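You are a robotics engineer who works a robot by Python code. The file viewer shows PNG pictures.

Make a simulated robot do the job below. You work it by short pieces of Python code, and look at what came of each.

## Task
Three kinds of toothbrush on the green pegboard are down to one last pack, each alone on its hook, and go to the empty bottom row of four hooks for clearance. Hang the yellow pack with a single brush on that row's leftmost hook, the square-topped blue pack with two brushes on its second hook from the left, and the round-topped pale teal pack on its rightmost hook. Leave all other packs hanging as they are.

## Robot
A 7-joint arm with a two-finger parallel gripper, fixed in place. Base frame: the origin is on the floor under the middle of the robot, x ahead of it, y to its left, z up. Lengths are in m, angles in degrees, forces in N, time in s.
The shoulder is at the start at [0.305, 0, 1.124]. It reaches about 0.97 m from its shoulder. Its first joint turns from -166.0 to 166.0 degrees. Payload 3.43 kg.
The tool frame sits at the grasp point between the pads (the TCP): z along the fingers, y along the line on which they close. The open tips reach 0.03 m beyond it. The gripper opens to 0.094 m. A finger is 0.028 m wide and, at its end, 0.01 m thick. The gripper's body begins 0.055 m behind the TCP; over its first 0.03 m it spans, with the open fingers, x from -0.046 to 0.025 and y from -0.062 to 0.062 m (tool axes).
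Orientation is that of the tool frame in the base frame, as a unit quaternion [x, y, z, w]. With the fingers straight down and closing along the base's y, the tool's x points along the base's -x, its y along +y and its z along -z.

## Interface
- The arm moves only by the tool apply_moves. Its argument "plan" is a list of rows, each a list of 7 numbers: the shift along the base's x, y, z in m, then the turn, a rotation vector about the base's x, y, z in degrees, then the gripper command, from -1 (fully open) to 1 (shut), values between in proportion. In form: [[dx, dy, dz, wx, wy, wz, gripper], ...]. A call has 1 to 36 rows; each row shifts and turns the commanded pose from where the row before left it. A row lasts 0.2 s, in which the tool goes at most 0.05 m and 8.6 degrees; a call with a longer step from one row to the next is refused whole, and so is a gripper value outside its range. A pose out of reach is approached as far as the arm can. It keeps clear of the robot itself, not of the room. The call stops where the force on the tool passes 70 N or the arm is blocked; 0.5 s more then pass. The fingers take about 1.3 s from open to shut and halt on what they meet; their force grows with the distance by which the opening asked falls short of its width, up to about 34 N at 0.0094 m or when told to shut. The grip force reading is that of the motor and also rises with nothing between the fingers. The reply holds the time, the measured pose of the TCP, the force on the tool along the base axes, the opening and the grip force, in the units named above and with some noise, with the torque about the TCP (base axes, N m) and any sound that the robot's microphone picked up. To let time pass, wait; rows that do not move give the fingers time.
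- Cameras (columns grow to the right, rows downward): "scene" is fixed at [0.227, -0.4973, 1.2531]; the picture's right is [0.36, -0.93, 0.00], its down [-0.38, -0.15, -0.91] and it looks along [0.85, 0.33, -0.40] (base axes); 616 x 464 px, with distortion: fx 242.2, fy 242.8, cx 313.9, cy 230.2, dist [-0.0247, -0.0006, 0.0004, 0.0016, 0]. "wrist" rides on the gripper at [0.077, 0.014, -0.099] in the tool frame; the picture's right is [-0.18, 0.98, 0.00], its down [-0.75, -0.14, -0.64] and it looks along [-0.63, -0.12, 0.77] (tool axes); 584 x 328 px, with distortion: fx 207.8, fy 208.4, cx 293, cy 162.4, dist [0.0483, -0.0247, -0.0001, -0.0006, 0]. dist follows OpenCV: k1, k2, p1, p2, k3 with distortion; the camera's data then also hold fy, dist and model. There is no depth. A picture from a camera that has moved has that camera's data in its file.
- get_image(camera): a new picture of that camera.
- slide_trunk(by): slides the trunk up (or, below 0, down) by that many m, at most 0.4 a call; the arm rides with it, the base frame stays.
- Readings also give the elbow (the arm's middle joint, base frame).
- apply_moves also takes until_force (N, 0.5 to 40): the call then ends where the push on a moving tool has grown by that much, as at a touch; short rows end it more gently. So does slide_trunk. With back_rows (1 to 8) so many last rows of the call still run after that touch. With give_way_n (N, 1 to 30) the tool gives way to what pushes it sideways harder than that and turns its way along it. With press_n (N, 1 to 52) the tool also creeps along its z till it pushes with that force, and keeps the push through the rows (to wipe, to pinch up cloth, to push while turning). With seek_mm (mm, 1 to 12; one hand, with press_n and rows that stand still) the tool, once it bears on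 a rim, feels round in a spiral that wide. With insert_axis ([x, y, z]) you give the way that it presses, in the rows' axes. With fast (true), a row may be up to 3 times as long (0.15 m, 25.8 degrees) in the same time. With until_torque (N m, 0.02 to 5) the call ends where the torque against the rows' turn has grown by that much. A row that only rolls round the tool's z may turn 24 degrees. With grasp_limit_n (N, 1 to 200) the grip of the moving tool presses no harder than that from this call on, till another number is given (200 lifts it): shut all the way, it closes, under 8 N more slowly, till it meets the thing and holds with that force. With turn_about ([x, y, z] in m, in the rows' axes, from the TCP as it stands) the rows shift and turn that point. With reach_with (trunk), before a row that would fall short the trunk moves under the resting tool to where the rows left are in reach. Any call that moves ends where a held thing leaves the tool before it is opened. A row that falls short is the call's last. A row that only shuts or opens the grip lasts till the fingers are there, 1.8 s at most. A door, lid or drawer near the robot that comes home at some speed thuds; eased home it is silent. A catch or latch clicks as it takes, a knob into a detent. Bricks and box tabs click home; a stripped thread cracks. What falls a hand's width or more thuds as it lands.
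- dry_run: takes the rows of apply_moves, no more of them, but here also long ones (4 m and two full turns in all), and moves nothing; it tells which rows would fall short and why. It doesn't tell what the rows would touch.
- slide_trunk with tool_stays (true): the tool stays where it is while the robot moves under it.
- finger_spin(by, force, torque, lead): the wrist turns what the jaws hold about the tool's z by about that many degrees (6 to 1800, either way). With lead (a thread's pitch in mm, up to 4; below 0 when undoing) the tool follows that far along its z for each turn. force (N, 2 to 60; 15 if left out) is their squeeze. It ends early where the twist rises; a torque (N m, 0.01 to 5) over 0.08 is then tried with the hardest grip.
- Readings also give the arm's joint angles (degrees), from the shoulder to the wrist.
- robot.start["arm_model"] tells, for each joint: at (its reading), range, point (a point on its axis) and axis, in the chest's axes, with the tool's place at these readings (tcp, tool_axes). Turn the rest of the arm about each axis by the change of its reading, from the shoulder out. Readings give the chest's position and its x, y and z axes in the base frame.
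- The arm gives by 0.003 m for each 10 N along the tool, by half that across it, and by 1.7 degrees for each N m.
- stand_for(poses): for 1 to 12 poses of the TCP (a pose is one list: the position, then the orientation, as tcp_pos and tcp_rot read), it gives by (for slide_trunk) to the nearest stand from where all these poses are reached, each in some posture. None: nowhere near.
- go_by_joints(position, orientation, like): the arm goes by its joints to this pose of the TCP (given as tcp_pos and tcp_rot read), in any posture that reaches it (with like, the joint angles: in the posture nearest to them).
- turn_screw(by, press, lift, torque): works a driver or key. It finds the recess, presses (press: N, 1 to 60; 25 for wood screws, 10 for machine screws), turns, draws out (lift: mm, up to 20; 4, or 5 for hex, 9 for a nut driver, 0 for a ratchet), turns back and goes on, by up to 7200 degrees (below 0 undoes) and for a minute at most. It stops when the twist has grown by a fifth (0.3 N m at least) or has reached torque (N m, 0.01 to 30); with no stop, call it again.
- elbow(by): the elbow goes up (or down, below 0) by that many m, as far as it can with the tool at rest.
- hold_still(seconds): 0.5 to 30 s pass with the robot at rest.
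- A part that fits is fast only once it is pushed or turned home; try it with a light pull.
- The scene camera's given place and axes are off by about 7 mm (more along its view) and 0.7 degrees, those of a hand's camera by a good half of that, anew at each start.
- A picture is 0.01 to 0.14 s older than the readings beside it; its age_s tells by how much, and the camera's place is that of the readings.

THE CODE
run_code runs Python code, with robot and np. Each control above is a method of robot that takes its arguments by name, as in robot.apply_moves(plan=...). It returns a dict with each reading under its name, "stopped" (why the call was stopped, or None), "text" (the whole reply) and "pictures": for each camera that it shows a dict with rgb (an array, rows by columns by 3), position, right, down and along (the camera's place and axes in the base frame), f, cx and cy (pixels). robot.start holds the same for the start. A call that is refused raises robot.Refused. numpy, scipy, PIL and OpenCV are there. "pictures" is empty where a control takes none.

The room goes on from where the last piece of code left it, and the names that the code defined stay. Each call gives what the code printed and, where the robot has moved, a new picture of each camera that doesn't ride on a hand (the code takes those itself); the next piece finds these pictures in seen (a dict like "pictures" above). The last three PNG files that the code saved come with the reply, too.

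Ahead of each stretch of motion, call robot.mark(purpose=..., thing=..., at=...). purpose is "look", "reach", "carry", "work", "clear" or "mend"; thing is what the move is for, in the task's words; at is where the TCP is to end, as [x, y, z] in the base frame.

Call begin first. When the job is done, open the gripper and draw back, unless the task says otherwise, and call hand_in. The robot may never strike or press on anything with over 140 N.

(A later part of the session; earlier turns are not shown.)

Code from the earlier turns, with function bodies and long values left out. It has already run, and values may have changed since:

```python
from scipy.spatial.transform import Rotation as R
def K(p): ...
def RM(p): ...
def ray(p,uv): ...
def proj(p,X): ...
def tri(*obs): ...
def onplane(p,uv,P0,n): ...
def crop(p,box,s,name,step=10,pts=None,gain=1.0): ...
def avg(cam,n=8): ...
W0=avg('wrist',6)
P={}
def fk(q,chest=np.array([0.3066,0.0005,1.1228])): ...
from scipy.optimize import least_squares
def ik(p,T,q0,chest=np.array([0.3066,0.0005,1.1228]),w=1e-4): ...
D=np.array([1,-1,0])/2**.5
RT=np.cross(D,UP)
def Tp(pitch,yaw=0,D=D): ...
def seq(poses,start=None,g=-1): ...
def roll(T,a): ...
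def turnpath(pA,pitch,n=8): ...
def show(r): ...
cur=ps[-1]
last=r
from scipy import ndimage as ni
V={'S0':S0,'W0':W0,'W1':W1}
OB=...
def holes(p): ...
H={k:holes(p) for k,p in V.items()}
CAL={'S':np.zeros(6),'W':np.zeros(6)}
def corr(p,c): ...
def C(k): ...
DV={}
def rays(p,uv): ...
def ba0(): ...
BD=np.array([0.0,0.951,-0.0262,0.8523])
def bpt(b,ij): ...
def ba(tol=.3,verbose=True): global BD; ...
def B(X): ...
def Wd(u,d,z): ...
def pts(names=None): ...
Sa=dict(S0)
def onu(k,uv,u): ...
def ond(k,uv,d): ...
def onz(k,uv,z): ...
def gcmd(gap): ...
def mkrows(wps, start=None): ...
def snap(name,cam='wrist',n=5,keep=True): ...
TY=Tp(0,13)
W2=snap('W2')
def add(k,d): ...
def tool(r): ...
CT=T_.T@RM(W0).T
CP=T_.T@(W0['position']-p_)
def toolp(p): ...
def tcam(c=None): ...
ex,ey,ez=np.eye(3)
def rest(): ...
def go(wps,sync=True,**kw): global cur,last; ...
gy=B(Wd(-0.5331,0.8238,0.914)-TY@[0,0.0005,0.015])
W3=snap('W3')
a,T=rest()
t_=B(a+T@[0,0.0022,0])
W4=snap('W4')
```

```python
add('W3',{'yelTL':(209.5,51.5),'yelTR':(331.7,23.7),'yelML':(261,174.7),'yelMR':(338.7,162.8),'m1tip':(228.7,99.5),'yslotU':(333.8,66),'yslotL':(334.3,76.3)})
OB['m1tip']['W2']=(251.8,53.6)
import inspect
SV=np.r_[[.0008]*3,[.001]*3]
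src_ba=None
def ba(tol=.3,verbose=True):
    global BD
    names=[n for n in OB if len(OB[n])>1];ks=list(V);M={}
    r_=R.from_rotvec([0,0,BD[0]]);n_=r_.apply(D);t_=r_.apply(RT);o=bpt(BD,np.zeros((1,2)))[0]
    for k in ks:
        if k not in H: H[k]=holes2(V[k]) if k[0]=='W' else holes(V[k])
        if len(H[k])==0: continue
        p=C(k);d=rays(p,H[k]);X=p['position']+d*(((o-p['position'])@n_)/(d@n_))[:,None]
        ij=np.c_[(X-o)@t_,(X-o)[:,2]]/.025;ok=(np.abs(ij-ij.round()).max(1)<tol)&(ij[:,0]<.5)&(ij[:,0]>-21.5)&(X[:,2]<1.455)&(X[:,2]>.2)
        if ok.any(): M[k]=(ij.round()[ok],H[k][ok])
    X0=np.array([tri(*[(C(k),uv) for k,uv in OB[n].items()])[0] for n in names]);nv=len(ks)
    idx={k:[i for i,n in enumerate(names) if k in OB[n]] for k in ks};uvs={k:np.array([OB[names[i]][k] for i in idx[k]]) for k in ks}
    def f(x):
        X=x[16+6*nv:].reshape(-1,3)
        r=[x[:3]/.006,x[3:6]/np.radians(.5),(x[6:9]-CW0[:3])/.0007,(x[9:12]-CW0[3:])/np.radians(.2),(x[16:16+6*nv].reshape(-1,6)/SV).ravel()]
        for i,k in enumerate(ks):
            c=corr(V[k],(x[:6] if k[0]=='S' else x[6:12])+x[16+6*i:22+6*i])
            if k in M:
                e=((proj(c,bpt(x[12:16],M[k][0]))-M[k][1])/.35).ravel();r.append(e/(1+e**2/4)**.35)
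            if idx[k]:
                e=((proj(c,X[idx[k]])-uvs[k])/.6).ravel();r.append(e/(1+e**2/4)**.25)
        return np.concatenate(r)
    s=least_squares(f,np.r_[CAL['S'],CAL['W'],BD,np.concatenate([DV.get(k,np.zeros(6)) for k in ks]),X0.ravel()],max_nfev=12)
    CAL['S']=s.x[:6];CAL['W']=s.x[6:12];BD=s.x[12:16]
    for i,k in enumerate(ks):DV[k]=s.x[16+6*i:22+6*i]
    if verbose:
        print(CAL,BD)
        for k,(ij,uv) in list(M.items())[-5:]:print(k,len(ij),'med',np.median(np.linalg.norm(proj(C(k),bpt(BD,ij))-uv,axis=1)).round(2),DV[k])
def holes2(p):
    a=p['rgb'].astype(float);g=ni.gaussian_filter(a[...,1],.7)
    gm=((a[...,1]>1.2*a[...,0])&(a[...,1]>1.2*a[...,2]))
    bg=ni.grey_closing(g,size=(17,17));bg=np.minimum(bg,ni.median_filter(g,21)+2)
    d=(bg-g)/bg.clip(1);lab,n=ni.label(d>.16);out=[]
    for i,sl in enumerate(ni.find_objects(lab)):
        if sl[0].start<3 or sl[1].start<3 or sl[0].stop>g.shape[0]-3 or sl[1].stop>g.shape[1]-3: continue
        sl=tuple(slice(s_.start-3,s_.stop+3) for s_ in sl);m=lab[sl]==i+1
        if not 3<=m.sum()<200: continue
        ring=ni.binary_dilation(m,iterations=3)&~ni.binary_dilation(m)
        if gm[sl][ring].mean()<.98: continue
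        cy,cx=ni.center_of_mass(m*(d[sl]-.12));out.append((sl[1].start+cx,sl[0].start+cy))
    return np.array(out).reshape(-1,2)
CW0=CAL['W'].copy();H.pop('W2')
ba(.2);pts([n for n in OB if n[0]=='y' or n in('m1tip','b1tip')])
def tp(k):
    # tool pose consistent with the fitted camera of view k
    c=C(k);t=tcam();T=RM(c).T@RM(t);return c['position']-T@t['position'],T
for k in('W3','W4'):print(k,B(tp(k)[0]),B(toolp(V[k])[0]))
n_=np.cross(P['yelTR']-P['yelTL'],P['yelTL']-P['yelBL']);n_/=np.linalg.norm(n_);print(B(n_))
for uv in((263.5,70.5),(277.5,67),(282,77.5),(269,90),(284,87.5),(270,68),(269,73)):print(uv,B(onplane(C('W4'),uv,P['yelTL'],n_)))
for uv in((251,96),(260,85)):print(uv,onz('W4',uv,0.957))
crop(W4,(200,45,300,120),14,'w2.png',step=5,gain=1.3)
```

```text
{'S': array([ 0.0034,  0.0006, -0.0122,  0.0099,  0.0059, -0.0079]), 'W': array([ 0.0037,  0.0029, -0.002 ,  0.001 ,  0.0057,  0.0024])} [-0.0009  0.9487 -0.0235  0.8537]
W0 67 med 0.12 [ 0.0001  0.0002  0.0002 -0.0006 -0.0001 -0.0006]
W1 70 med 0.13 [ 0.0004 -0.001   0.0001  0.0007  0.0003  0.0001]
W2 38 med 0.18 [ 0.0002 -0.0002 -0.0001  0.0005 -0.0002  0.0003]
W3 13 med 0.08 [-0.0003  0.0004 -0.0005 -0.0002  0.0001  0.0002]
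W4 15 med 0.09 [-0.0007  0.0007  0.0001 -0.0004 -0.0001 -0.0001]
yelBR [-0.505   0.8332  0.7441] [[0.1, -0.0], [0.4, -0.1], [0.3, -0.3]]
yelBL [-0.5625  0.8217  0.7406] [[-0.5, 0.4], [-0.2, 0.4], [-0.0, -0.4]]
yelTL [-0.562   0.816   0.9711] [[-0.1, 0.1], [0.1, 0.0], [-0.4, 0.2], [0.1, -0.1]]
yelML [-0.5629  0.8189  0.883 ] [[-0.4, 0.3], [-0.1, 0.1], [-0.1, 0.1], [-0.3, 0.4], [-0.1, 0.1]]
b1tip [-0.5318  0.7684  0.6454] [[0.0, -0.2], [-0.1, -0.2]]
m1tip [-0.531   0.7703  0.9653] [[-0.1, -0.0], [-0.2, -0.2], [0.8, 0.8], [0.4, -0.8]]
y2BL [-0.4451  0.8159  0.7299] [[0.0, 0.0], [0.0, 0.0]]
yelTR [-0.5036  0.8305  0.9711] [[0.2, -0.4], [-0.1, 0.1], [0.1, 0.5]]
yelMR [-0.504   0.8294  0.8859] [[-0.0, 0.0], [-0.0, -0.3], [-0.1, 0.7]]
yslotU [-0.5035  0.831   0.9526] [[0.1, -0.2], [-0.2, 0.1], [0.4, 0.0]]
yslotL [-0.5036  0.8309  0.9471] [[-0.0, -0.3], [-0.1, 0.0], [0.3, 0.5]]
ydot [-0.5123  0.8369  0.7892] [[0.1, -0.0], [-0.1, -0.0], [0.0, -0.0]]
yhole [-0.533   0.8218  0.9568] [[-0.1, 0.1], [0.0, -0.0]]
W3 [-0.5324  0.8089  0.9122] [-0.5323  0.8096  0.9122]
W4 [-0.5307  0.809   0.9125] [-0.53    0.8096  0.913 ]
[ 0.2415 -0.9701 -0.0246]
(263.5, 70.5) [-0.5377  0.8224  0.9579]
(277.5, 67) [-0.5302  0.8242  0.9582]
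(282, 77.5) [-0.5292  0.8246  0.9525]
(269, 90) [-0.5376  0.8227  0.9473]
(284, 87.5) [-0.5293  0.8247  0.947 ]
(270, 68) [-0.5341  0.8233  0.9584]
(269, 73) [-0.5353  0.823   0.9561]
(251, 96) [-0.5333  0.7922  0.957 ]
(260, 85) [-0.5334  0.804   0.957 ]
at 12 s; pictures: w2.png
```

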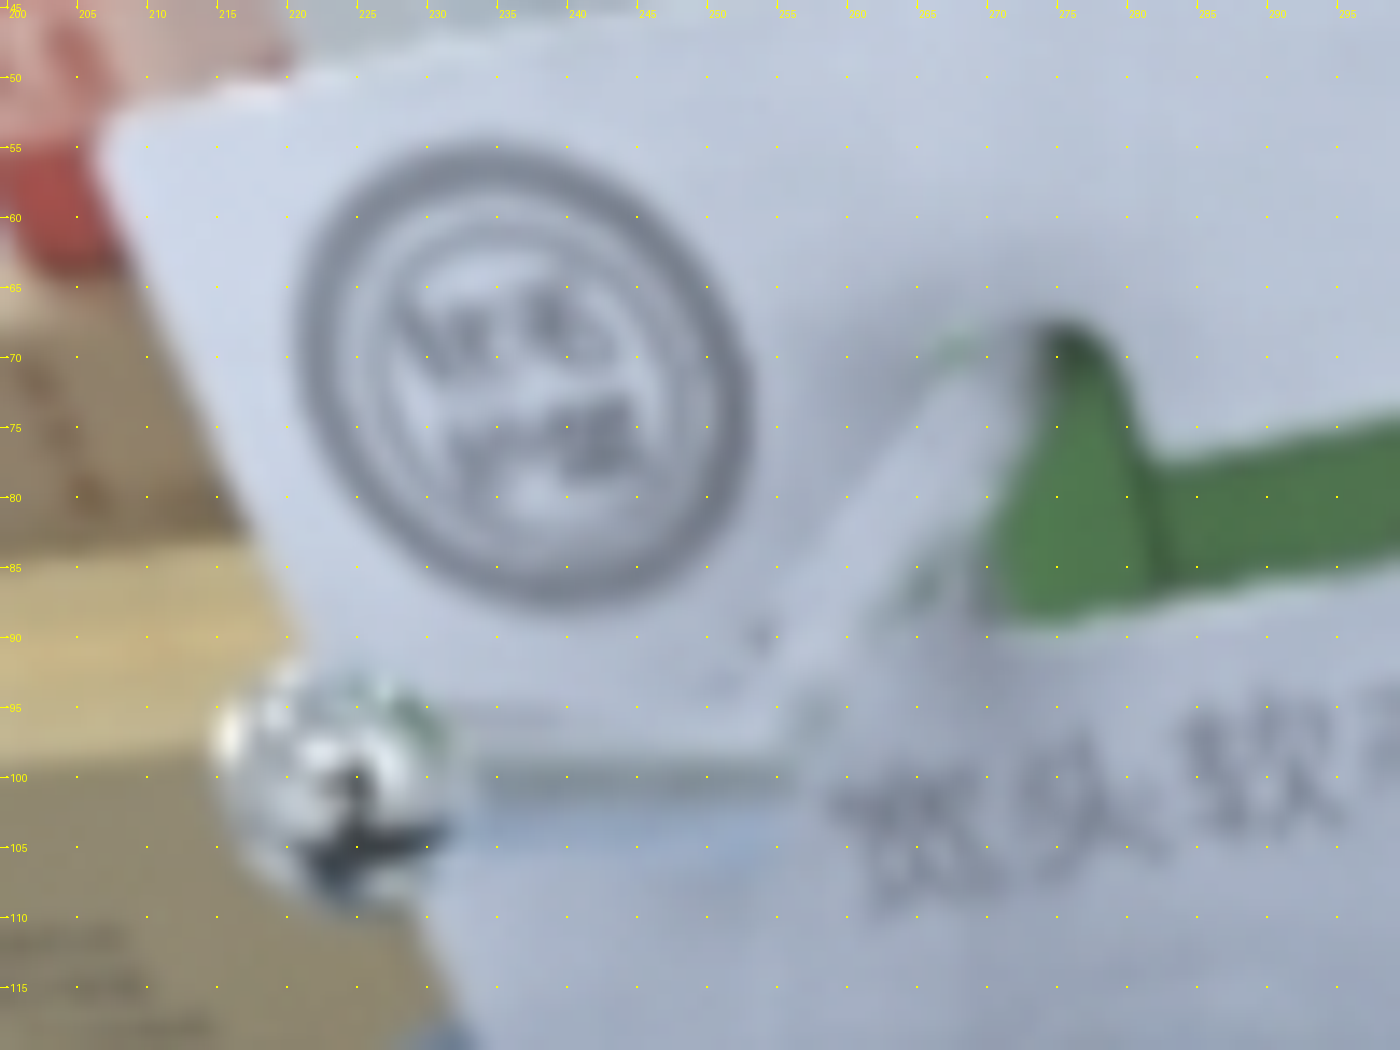

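```python
a,T=tp('W4');HOLE=T.T@(Wd(-0.5335,0.8235,0.9526)-a);print(HOLE,proj(tcam(),HOLE))
OFF=toolp(W4)[0]-a
def hw(udz,T,step,g=1): return (B(Wd(*udz)-T@HOLE+OFF),T,g,step)
wps=[hw((-0.5335,0.818,0.9563),Tp(0,11),.006),hw((-0.5325,0.792,0.9572),Tp(0,2),.006),hw((-0.5313,0.7703,0.9658),Tp(0,2),.005),hw((-0.531,0.757,0.970),Tp(0,2),.005)]
robot.mark(purpose='carry',thing='yellow pack with a single brush',at=Wd(-0.533,0.81,0.595).tolist())
go(wps,until_force=6)
W5=snap('W5',keep=False)
crop(W5,(150,0,450,220),5,'w.png',step=10,pts=proj(corr(W5,CAL['W']),[P['m1tip']]))
crop(Sa,(285,275,375,345),14,'s.png',step=5,gain=1.1,pts=proj(C('S0'),[P['b1tip'],P['b2tip']]))
```

```text
[0.0401 0.0004 0.0147] [[273.9201  79.0045]]
15 rows; read [-0.5314  0.7438  0.9318] rest [-0.5304  0.7446  0.9304] aim [-0.5303  0.7428  0.9304] roterr [ 0.2293 -0.0093 -0.2503] STOPPED None
clock: 15.8
tcp_pos: [0.9017, -0.1502, 0.9318]
tcp_rot: [0.657, -0.262, 0.657, 0.26]
ft_force: [-0.2, 1.1, -0.5]
ft_torque: [-0.02, -0.01, 0.0]
finger_gap: 0.0594
finger_force: 10.3
joint angles: [47.2, 93.6, -123.0, 113.2, 0.9, -108.0, -56.4]
elbow: [0.604, -0.2748, 1.1261]
joints allow a turn about the tool's z of: [300.0, -140.0]
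trunk travel left (down, up): [-0.239, 0.251]
chest position: [0.3065, -0.0009, 1.1228]
chest axes: [[1.0, 0.0, -0.0016], [0.0, 1.0, 0.0003], [0.0016, -0.0003, 1.0]]
at 16 s; pictures: scene, w.png, s.png
```

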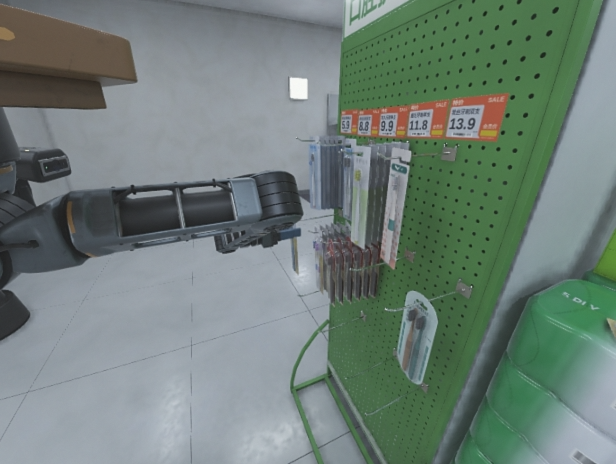

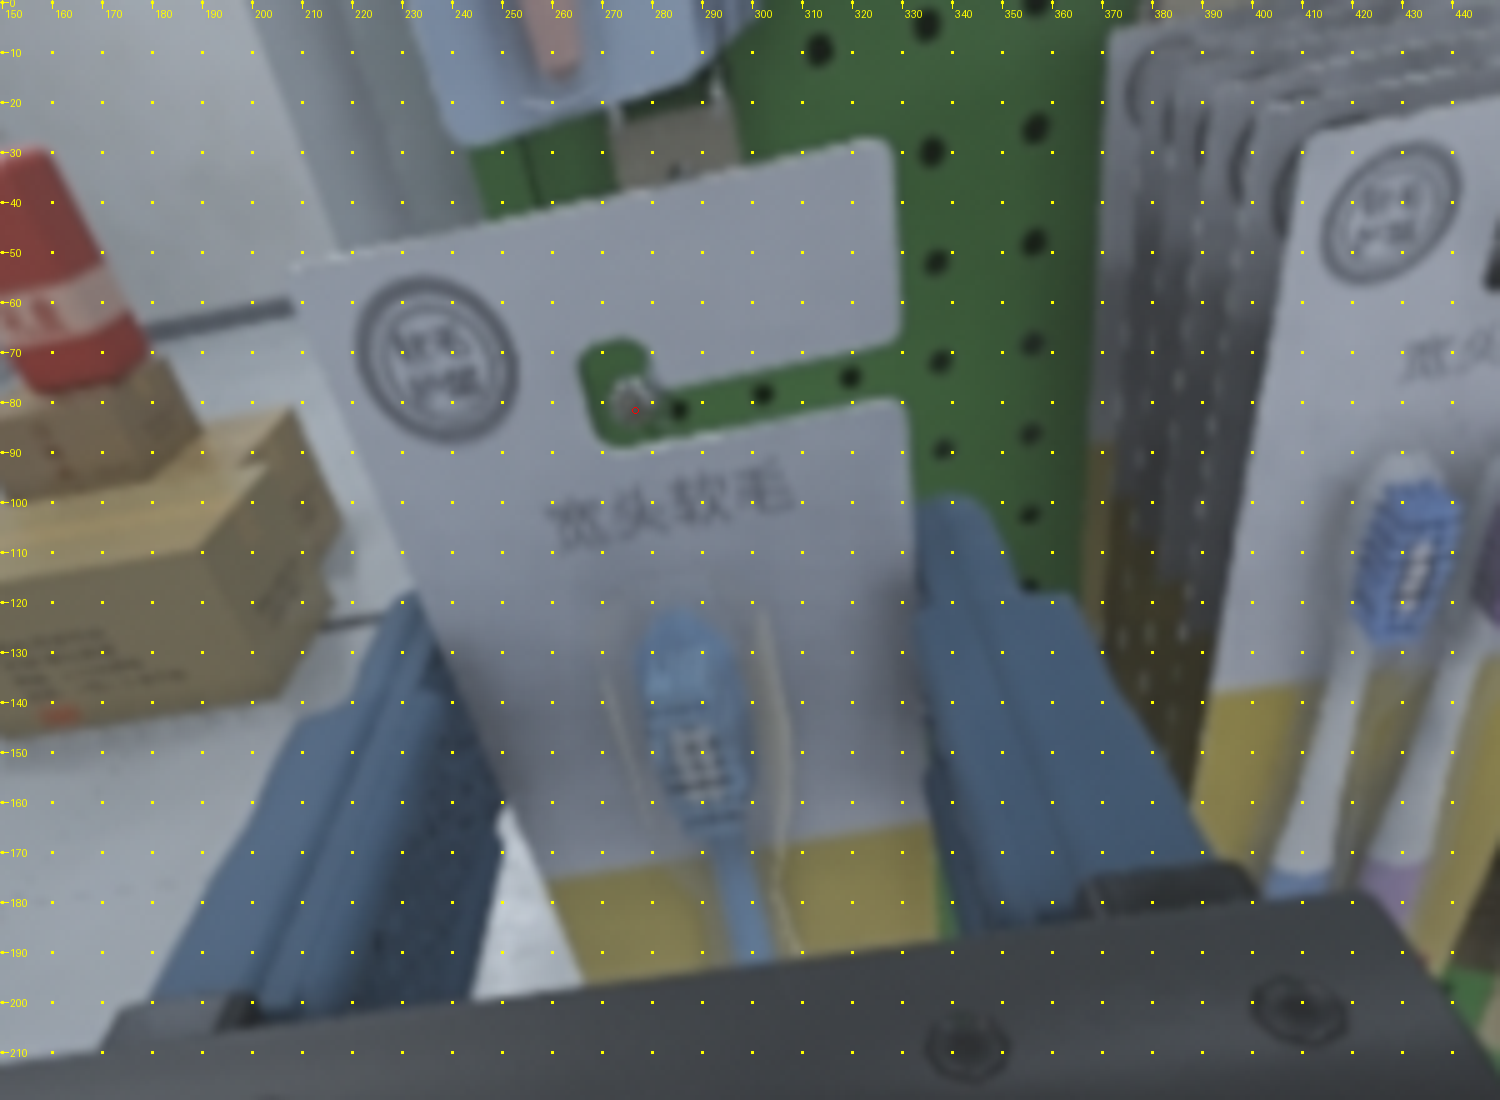

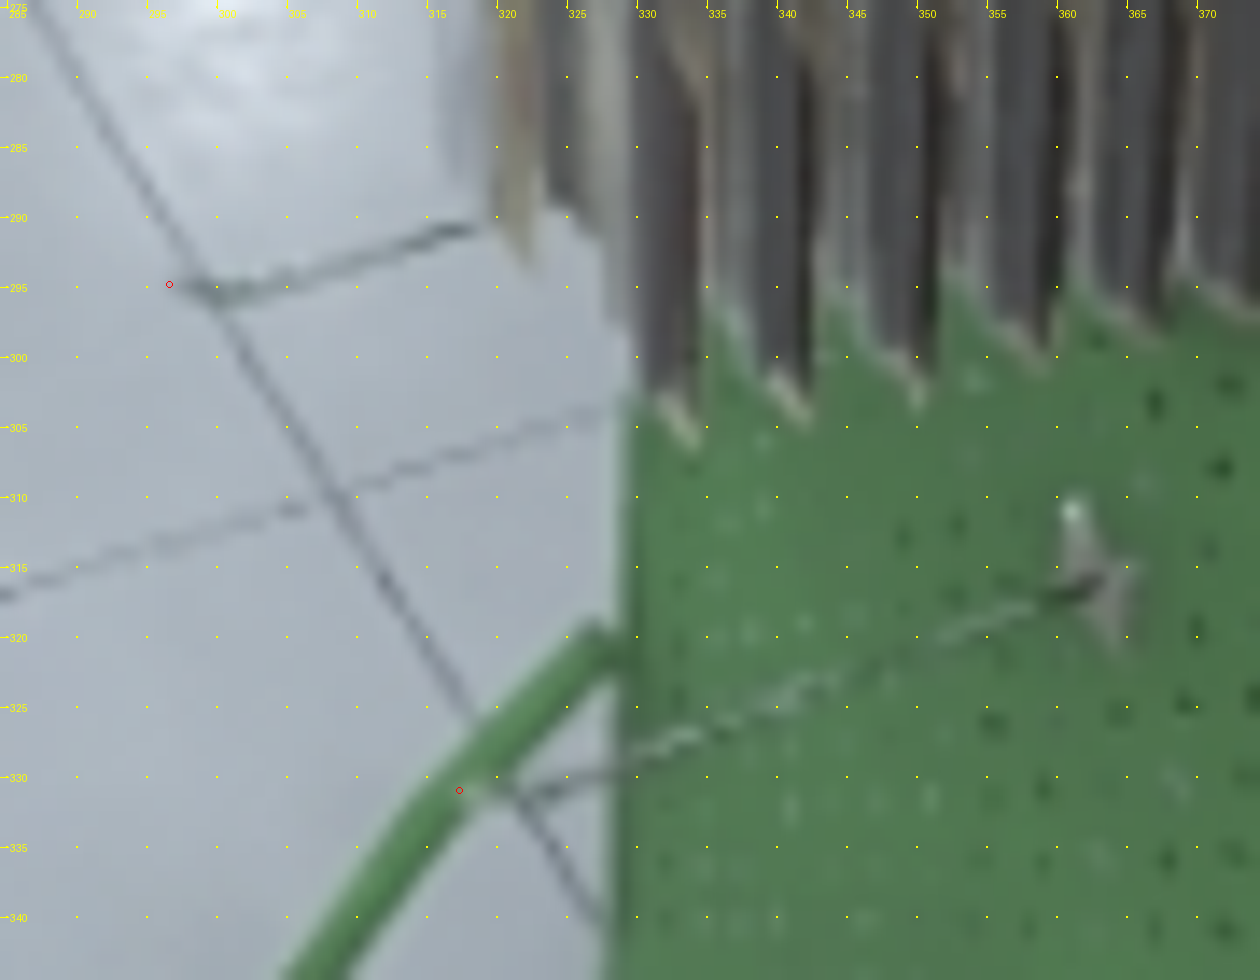

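```python
add('S0',{'b1tip':(297,294.8)});pts(['b1tip'])
for uv in((301.5,295.7),(310,293.2),(317,291.2)):print(onu('S0',uv,-0.533))
for uv in((304.6,153),(302.6,141),(300.7,126)):print(onz('W1',uv,0.635))
HOLE=onplane(tcam(),(273.3,79),HOLE,ez);print(HOLE)
vr=HOLE-tcam()['position'];vr/=vr[2];print(vr)
T1=Tp(0,2)
preb=B(P['b1tip']-T1@vr*0.022);print(preb)
wps=[hw((-0.530,0.742,0.955),T1,.015),hw((preb[0],0.738,0.70),T1,.04),hw(preb,T1,.018)]
cur=rest();rows,_=mkrows(wps+[hw((-0.533,0.79,0.635),T1,.05),hw((-0.534,0.835,0.632),T1,.05)]);print(robot.dry_run(plan=rows)['text'])
q=np.array(last['joint angles'])
for w_ in wps+[hw((-0.534,0.835,0.632),T1,.05)]:
    q,e=ik(Wd(*w_[0]),w_[1],q);print(q,e,B(fk(q)[2][3]))
```

```text
b1tip [-0.5319  0.7694  0.6443] [[-0.0, -0.0], [-0.1, -0.4], [-0.2, 0.1]]
[-0.533   0.7896  0.6335]
[-0.533   0.8266  0.6344]
[-0.533   0.8578  0.635 ]
[-0.5336  0.7912  0.635 ]
[-0.5352  0.8314  0.635 ]
[-0.5356  0.8846  0.635 ]
[0.0401 0.0001 0.0147]
[-0.3074 -0.1443  1.    ]
[-0.5279  0.7475  0.651 ]
every row is in reach
[  46.4498   91.6508 -124.8403  113.9174   -0.5947 -110.1091  -55.3827] 3.6953046440432227e-09 [-0.238   0.6191  1.1139]
[  37.2497   65.8345 -137.5796   80.2788  -11.8021 -102.0592  -41.4775] 4.8841477988283053e-08 [-0.2904  0.5642  0.9334]
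[  34.2625   60.162  -137.822    68.337   -12.613   -96.6706  -38.183 ] 1.9540016633054293e-08 [-0.3045  0.5396  0.8991]
[  28.3845   56.5356 -135.3535   43.8964  -11.4534  -78.6736  -34.4879] 6.838014860411711e-08 [-0.3344  0.5149  0.8793]
at 16 s; pictures: scene
```

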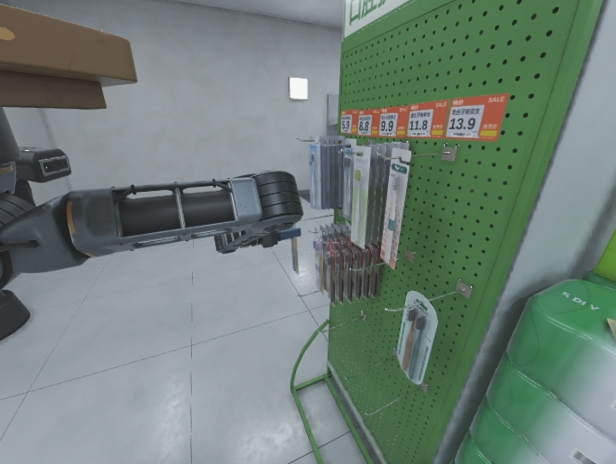

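```python
robot.mark(purpose='carry',thing='yellow pack with a single brush',at=Wd(-0.534,0.815,0.593).tolist())
go(wps)
W6=snap('W6');S6=snap('S6','scene',keep=False)
crop(W6,(150,0,450,220),5,'w.png',step=10,pts=proj(C('W6'),[P['b1tip']]))
crop(W6,(240,50,320,110),16,'w2.png',step=5,gain=1.3,pts=np.r_[proj(C('W6'),[P['b1tip']]),proj(tcam(),HOLE)])
crop(S6,(240,260,360,370),10,'s.png',step=10,pts=proj(C('S0'),[P['b1tip'],toolp(W6)[0]+toolp(W6)[1]@HOLE]))
```

```text
12 rows; read [-0.5262  0.7304  0.6121] rest [-0.5259  0.7313  0.6103] aim [-0.5269  0.7334  0.6114] roterr [-0.4335 -0.2887  0.0926] STOPPED None
clock: 18.7
tcp_pos: [0.8886, -0.1444, 0.6121]
tcp_rot: [0.656, -0.256, 0.66, 0.26]
ft_force: [1.4, 0.8, -1.1]
ft_torque: [-0.01, 0.0, 0.01]
finger_gap: 0.0594
finger_force: 9.5
joint angles: [43.9, 51.2, -124.1, 69.0, -32.4, -92.3, -50.9]
elbow: [0.5427, -0.1867, 0.8574]
joints allow a turn about the tool's z of: [240.0, -140.0]
trunk travel left (down, up): [-0.239, 0.251]
chest position: [0.3064, -0.0008, 1.1231]
chest axes: [[1.0, 0.0, -0.0015], [0.0, 1.0, 0.0002], [0.0015, -0.0002, 1.0]]
at 19 s; pictures: scene, w.png, w2.png, s.png
```

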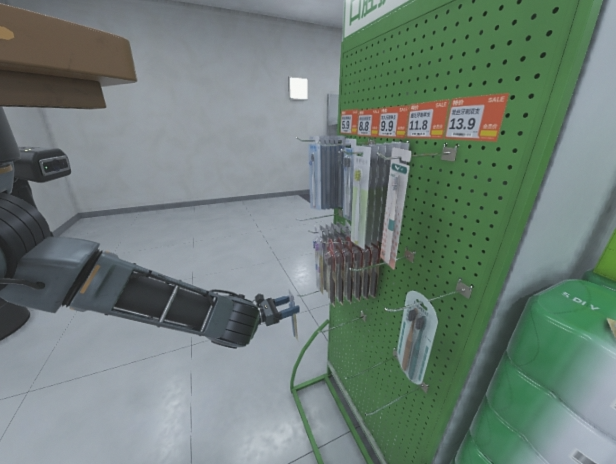

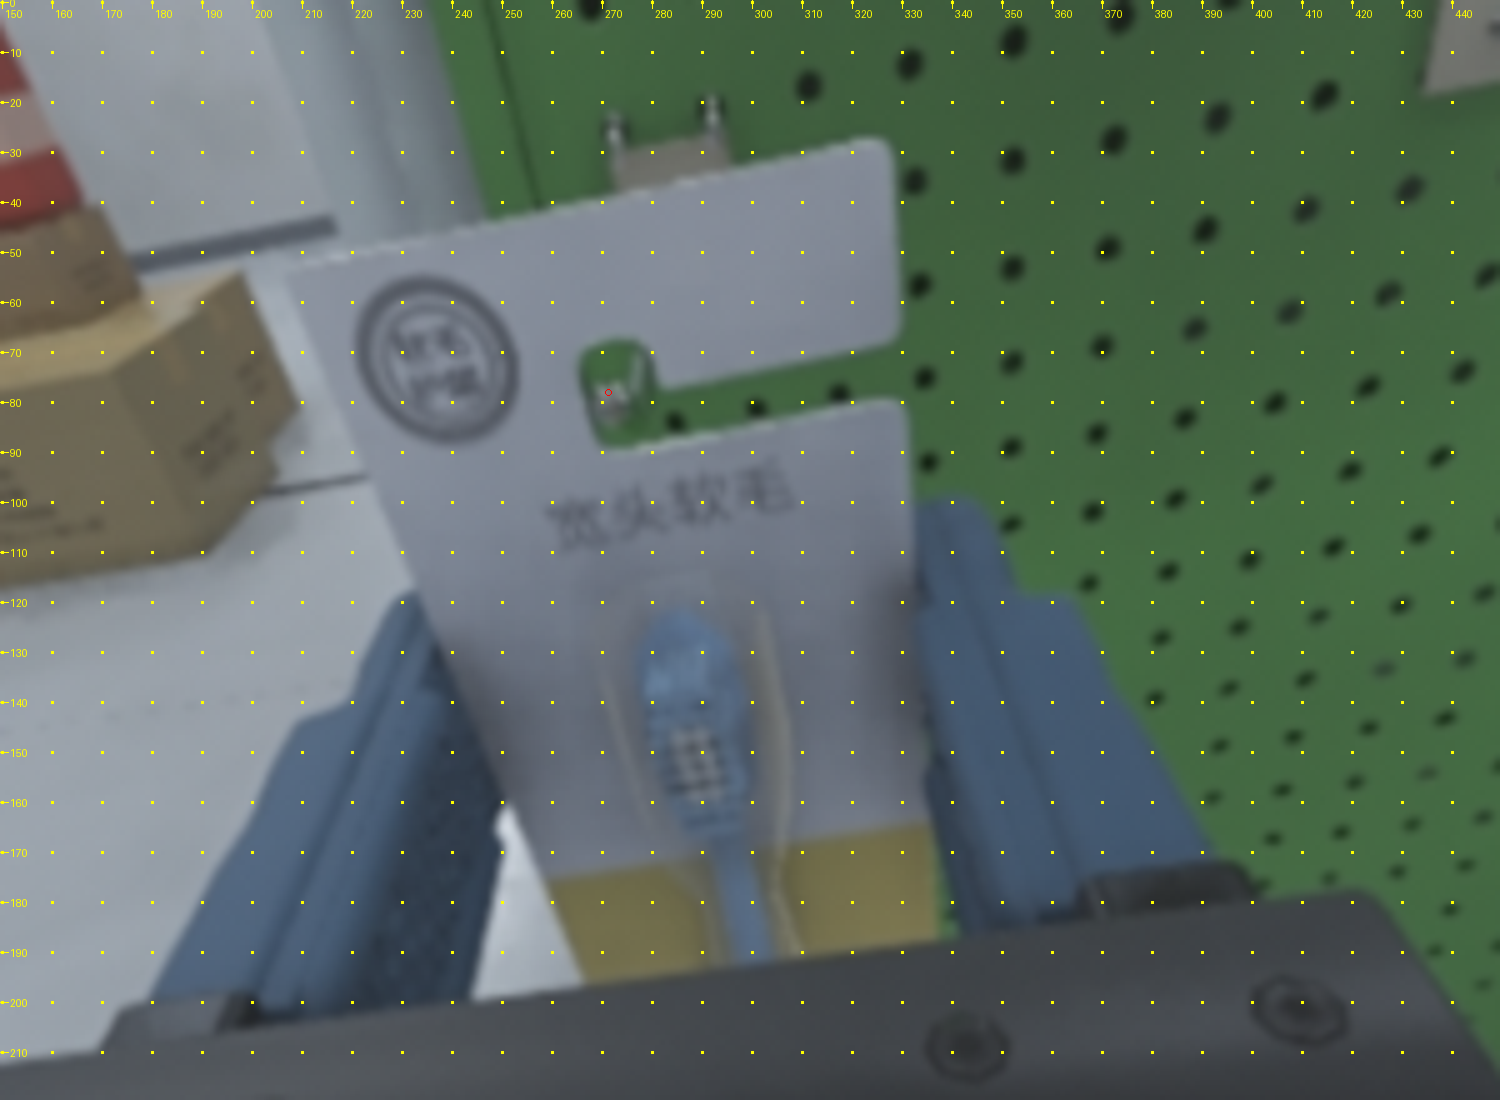

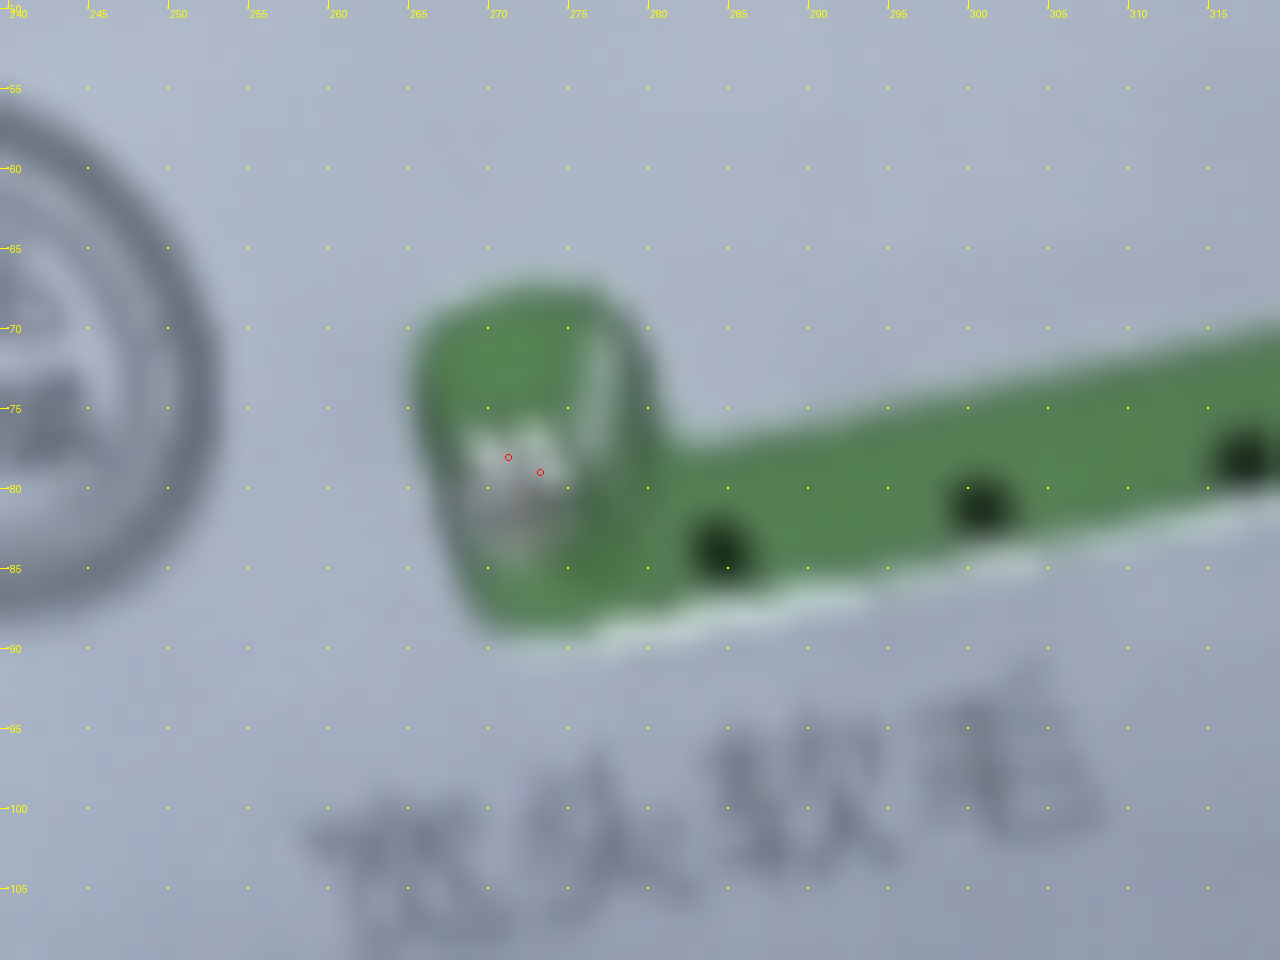

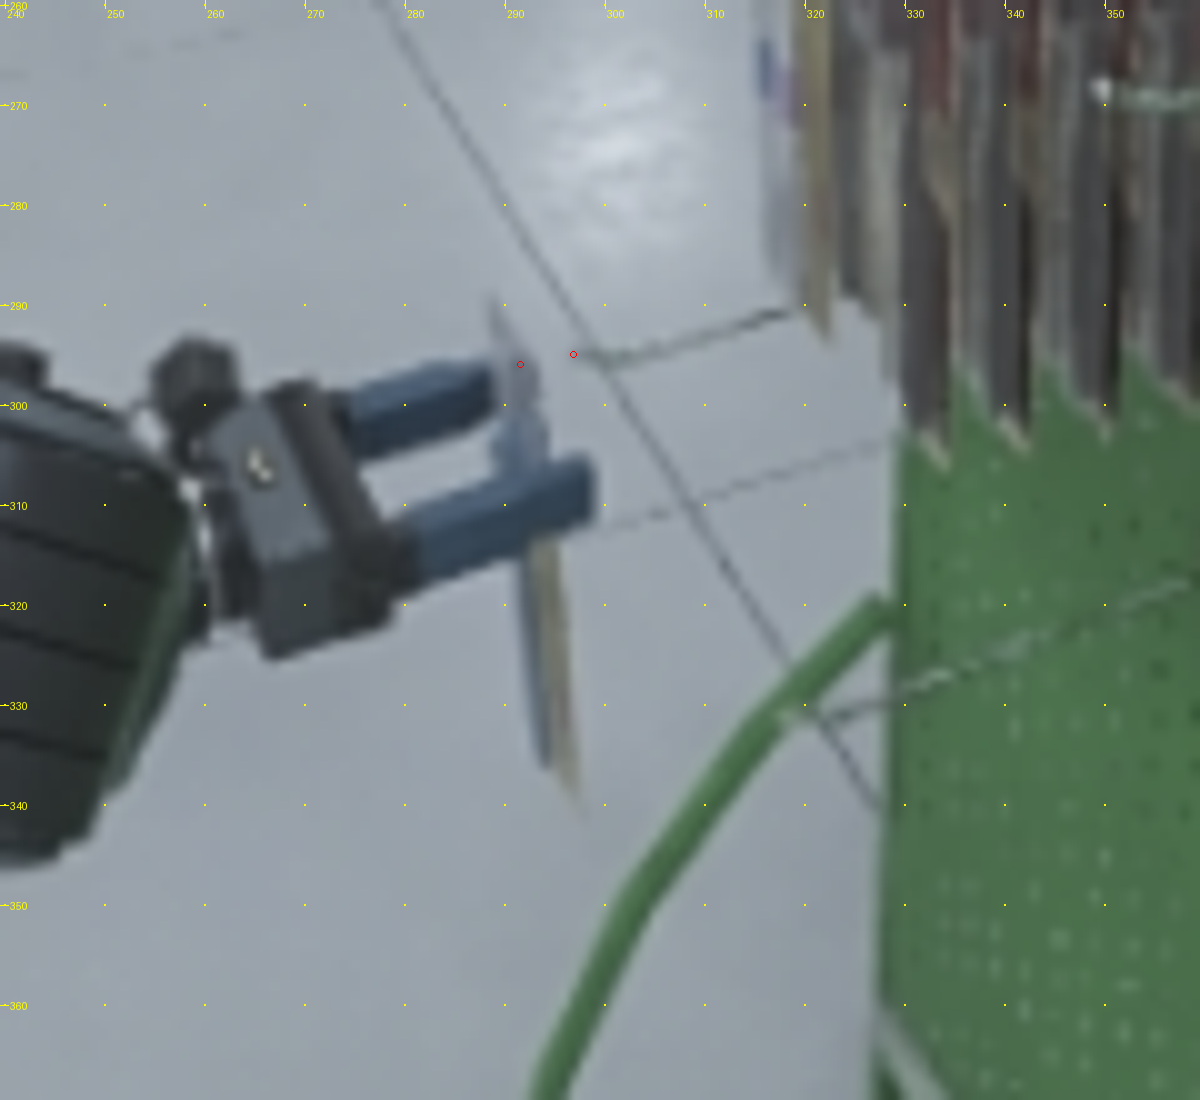

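```python
tip=ond('W6',(271.8,80.2),0.7694);print(tip);OFF=np.zeros(3)
for uv in((277,82),(277.5,72)):print(onz('W6',uv,tip[2]-0.009))
u,d,z=tip
wps=[hw((u,d-0.004,z+0.002),T1,.006),hw((u-0.001,d+0.021,z-0.0085),T1,.005),hw((u-0.0025,d+0.062,z-0.009),T1,.006),hw((u-0.0027,d+0.068,z-0.0115),T1,.004)]
go(wps,until_force=5)
W7=snap('W7',keep=False);S7=snap('S7','scene',keep=False)
crop(W7,(150,0,450,220),5,'w.png',step=10)
crop(S7,(240,260,360,370),10,'s.png',step=10)
```

```text
[-0.5319  0.7694  0.6429]
[-0.5326  0.7925  0.6339]
[-0.5345  0.8182  0.6339]
19 rows; read [-0.5375  0.8252  0.5926] rest [-0.5353  0.8237  0.5909] aim [-0.5342  0.8227  0.5913] roterr [0.1769 0.0852 0.2097] STOPPED None
clock: 23.1
tcp_pos: [0.9636, -0.2034, 0.5926]
tcp_rot: [0.659, -0.259, 0.658, 0.258]
ft_force: [0.6, 0.2, -0.3]
ft_torque: [-0.04, 0.07, -0.01]
finger_gap: 0.0594
finger_force: 10.0
joint angles: [33.8, 50.5, -117.4, 43.5, -30.1, -75.0, -43.0]
elbow: [0.5725, -0.1352, 0.853]
joints allow a turn about the tool's z of: [220.0, -140.0]
trunk travel left (down, up): [-0.239, 0.251]
chest position: [0.3065, -0.0008, 1.123]
chest axes: [[1.0, 0.0, -0.0016], [0.0, 1.0, 0.0001], [0.0016, -0.0001, 1.0]]
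at 23 s; pictures: scene, w.png, s.png
```

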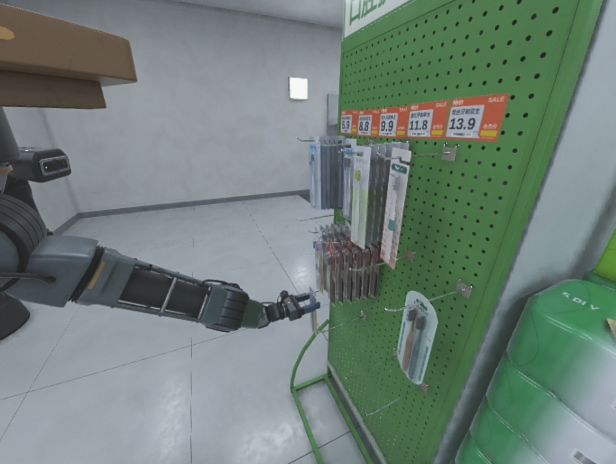

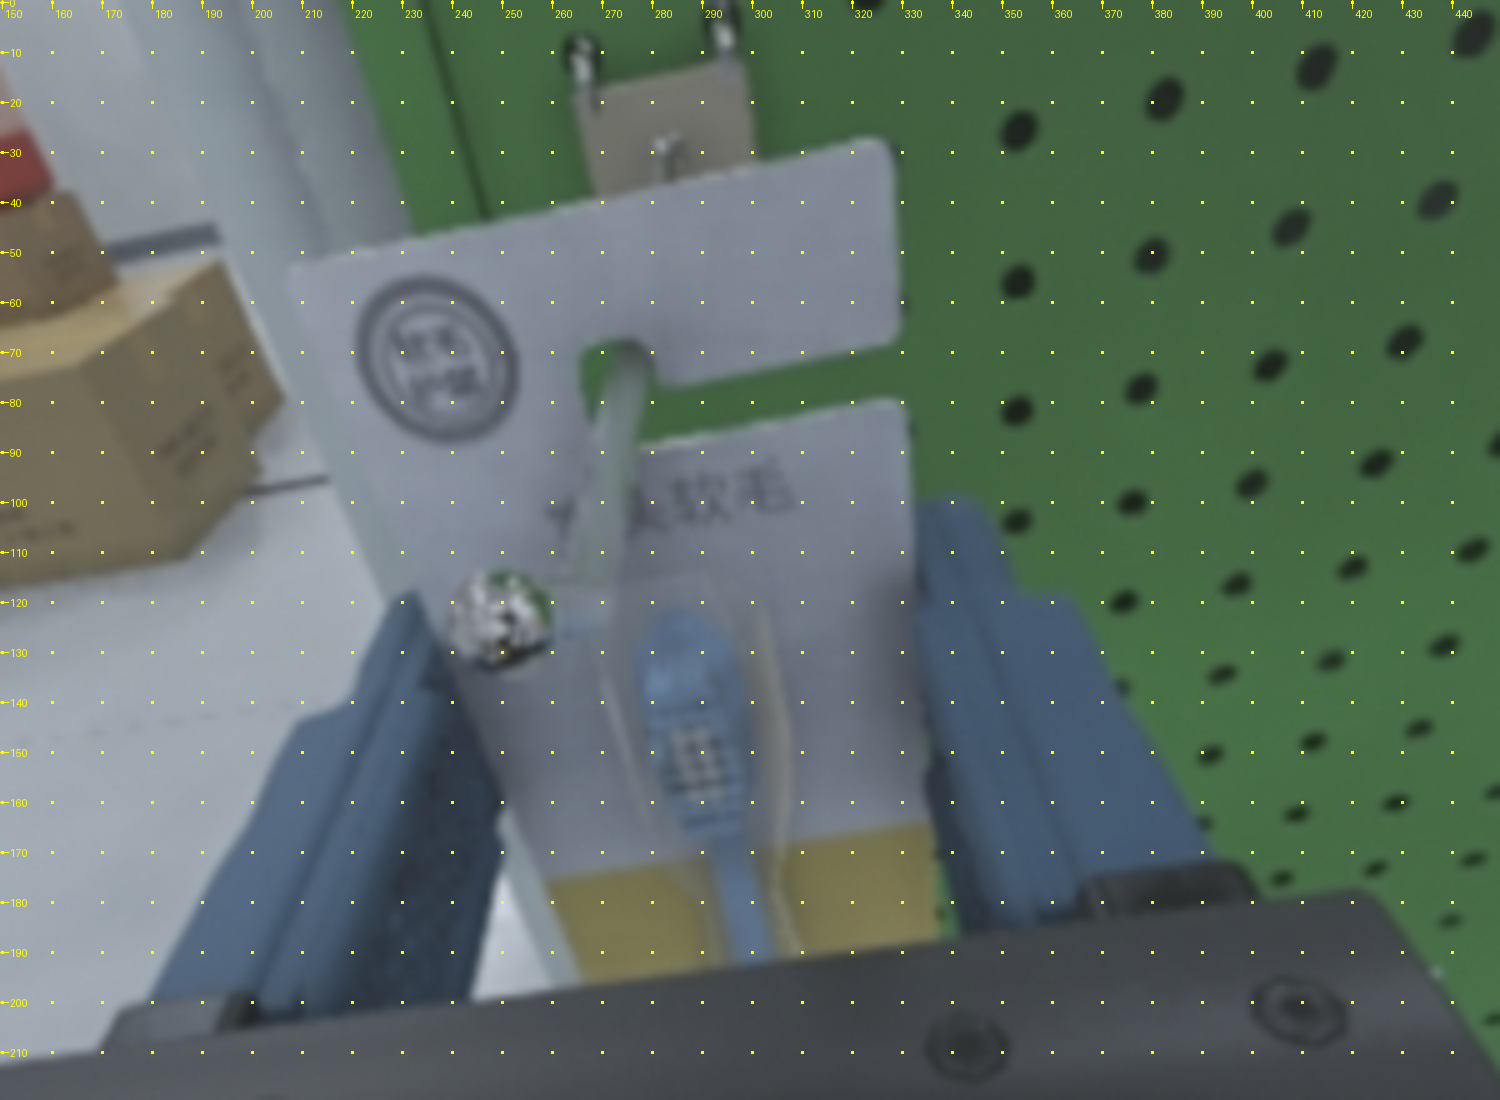

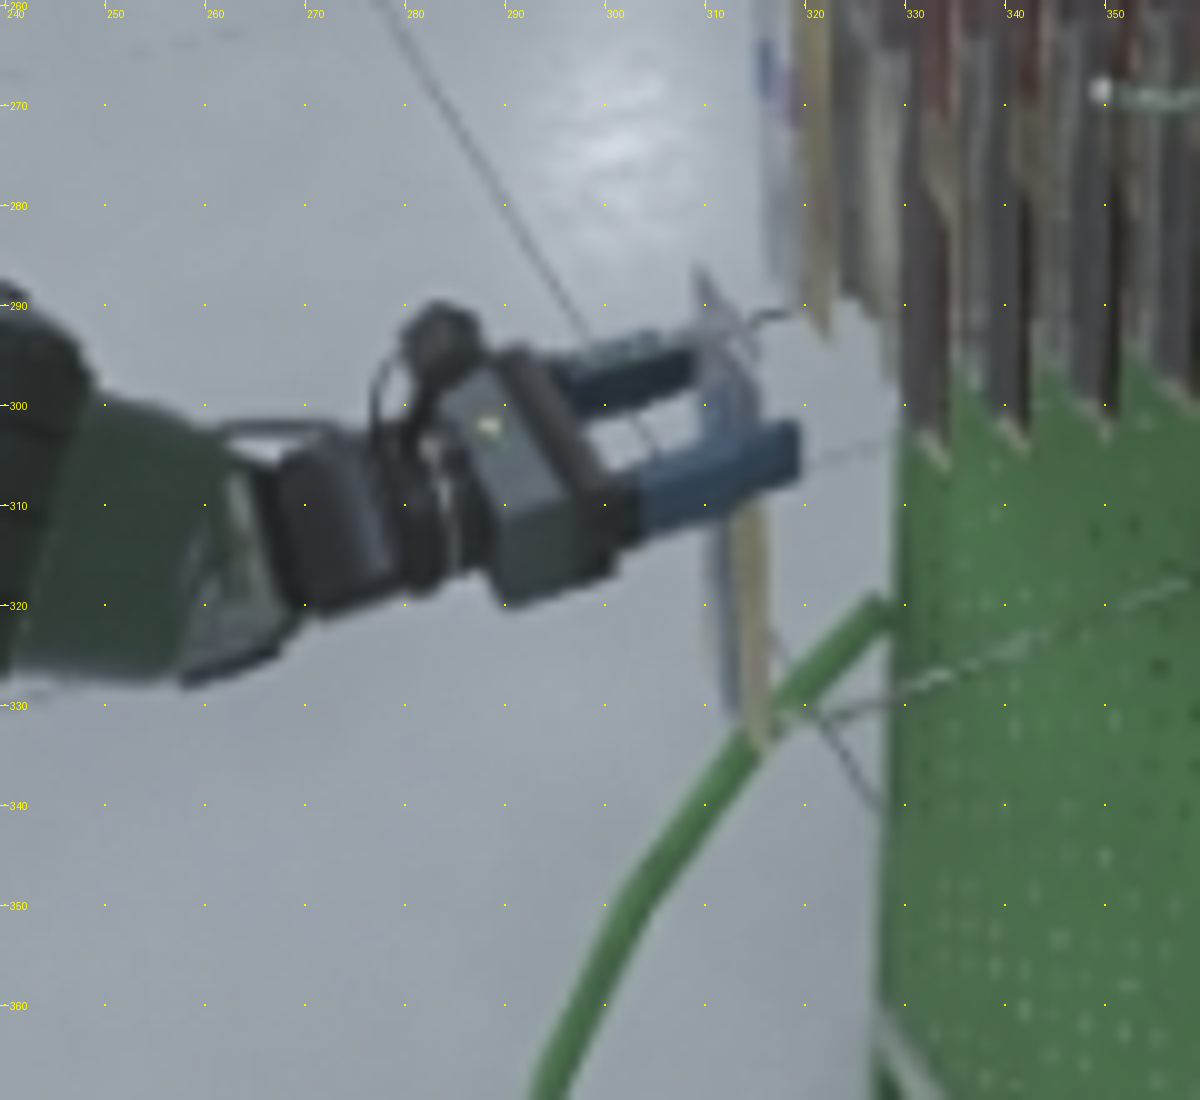

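```python
add('S0',{'bluTR':(355.7,138.6)});add('W0',{'bluTR':(67.3,262.3)});pts(['bluTR','bluetip'])
zt=P['bluTR'][2]
print(onz('W0',(67.3,262.3),zt),onz('W0',(103,270.5),zt),onz('W0',(92.5,258),1.214))
T0_=Tp(0,0);g=gcmd(.084)
a,T=rest();ua,da,za=B(a)
wps=[((ua+.002,0.77,za),T1,g,.02),((ua+.008,0.72,za+.01),T1,g,.03),((-0.51,0.705,0.68),T1,g,.045),((-0.40,0.705,1.12),T0_,g,.045),((-0.388,0.74,1.172),T0_,g,.025)]
more=[((-0.388,0.86,1.172),T0_,g,1),((-0.388,0.735,1.185),T0_,g,1),((-0.335,0.72,0.65),T0_,g,1),((-0.335,0.82,0.59),T0_,g,1),((-0.335,0.70,0.59),T0_,g,1),((-0.05,0.69,0.92),T0_,g,1),((-0.05,0.82,0.92),T0_,g,1),((-0.05,0.71,0.93),T0_,g,1),((-0.06,0.72,0.61),T0_,g,1),((-0.06,0.82,0.59),T0_,g,1),((-0.06,0.68,0.59),T0_,g,1)]
cur=(a,T);rows,_=mkrows([(w[0],w[1],w[2],1) for w in wps]+more);print(robot.dry_run(plan=rows)['text'])
```

```text
bluTR [-0.3612  0.8791  1.2282] [[-0.1, 0.3], [-0.4, 0.5]]
bluetip [-0.388   0.779   1.2227] [[-0.0, 0.1], [-0.1, 0.1]]
[-0.3617  0.8768  1.2282] [-0.4095  0.8771  1.2282] [-0.3865  0.8778  1.214 ]
every row is in reach
at 23 s; pictures: scene
```

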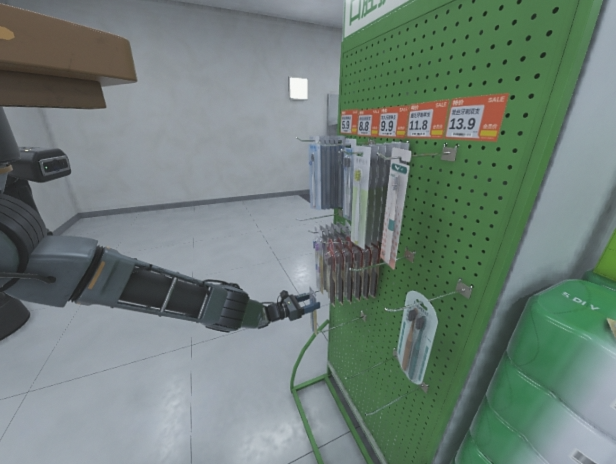

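```python
robot.mark(purpose='clear',thing='yellow pack with a single brush',at=Wd(ua+.01,0.715,za+.015).tolist())
go([((ua,da,za),T,g,.02),((ua+.001,da-.025,za),T1,g,.0125),((ua+.002,0.77,za),T1,g,.03),((ua+.01,0.715,za+.015),T1,g,.03)])
W8=snap('W8');S8=snap('S8','scene',keep=False)
crop(W8,(0,0,584,328),3,'w.png',step=20,pts=proj(C('W8'),[P['b2tip']]))
crop(S8,(240,260,360,370),8,'s.png',step=10)
```

```text
7 rows; read [-0.5284  0.7169  0.6082] rest [-0.5271  0.7147  0.6068] aim [-0.5253  0.715   0.6059] roterr [ 0.0425  0.1493 -0.2913] STOPPED None
clock: 25.7
tcp_pos: [0.8805, -0.1333, 0.6082]
tcp_rot: [0.658, -0.262, 0.656, 0.261]
ft_force: [-1.0, -0.4, 0.4]
ft_torque: [0.01, -0.01, -0.01]
finger_gap: 0.0843
finger_force: 0.1
joint angles: [43.8, 50.3, -124.1, 70.3, -32.2, -94.0, -51.5]
elbow: [0.5417, -0.1814, 0.8488]
joints allow a turn about the tool's z of: [240.0, -140.0]
trunk travel left (down, up): [-0.239, 0.251]
chest position: [0.307, 0.0007, 1.1229]
chest axes: [[1.0, 0.0, -0.0015], [0.0, 1.0, 0.0001], [0.0015, -0.0001, 1.0]]
at 26 s; pictures: scene, w.png, s.png
```

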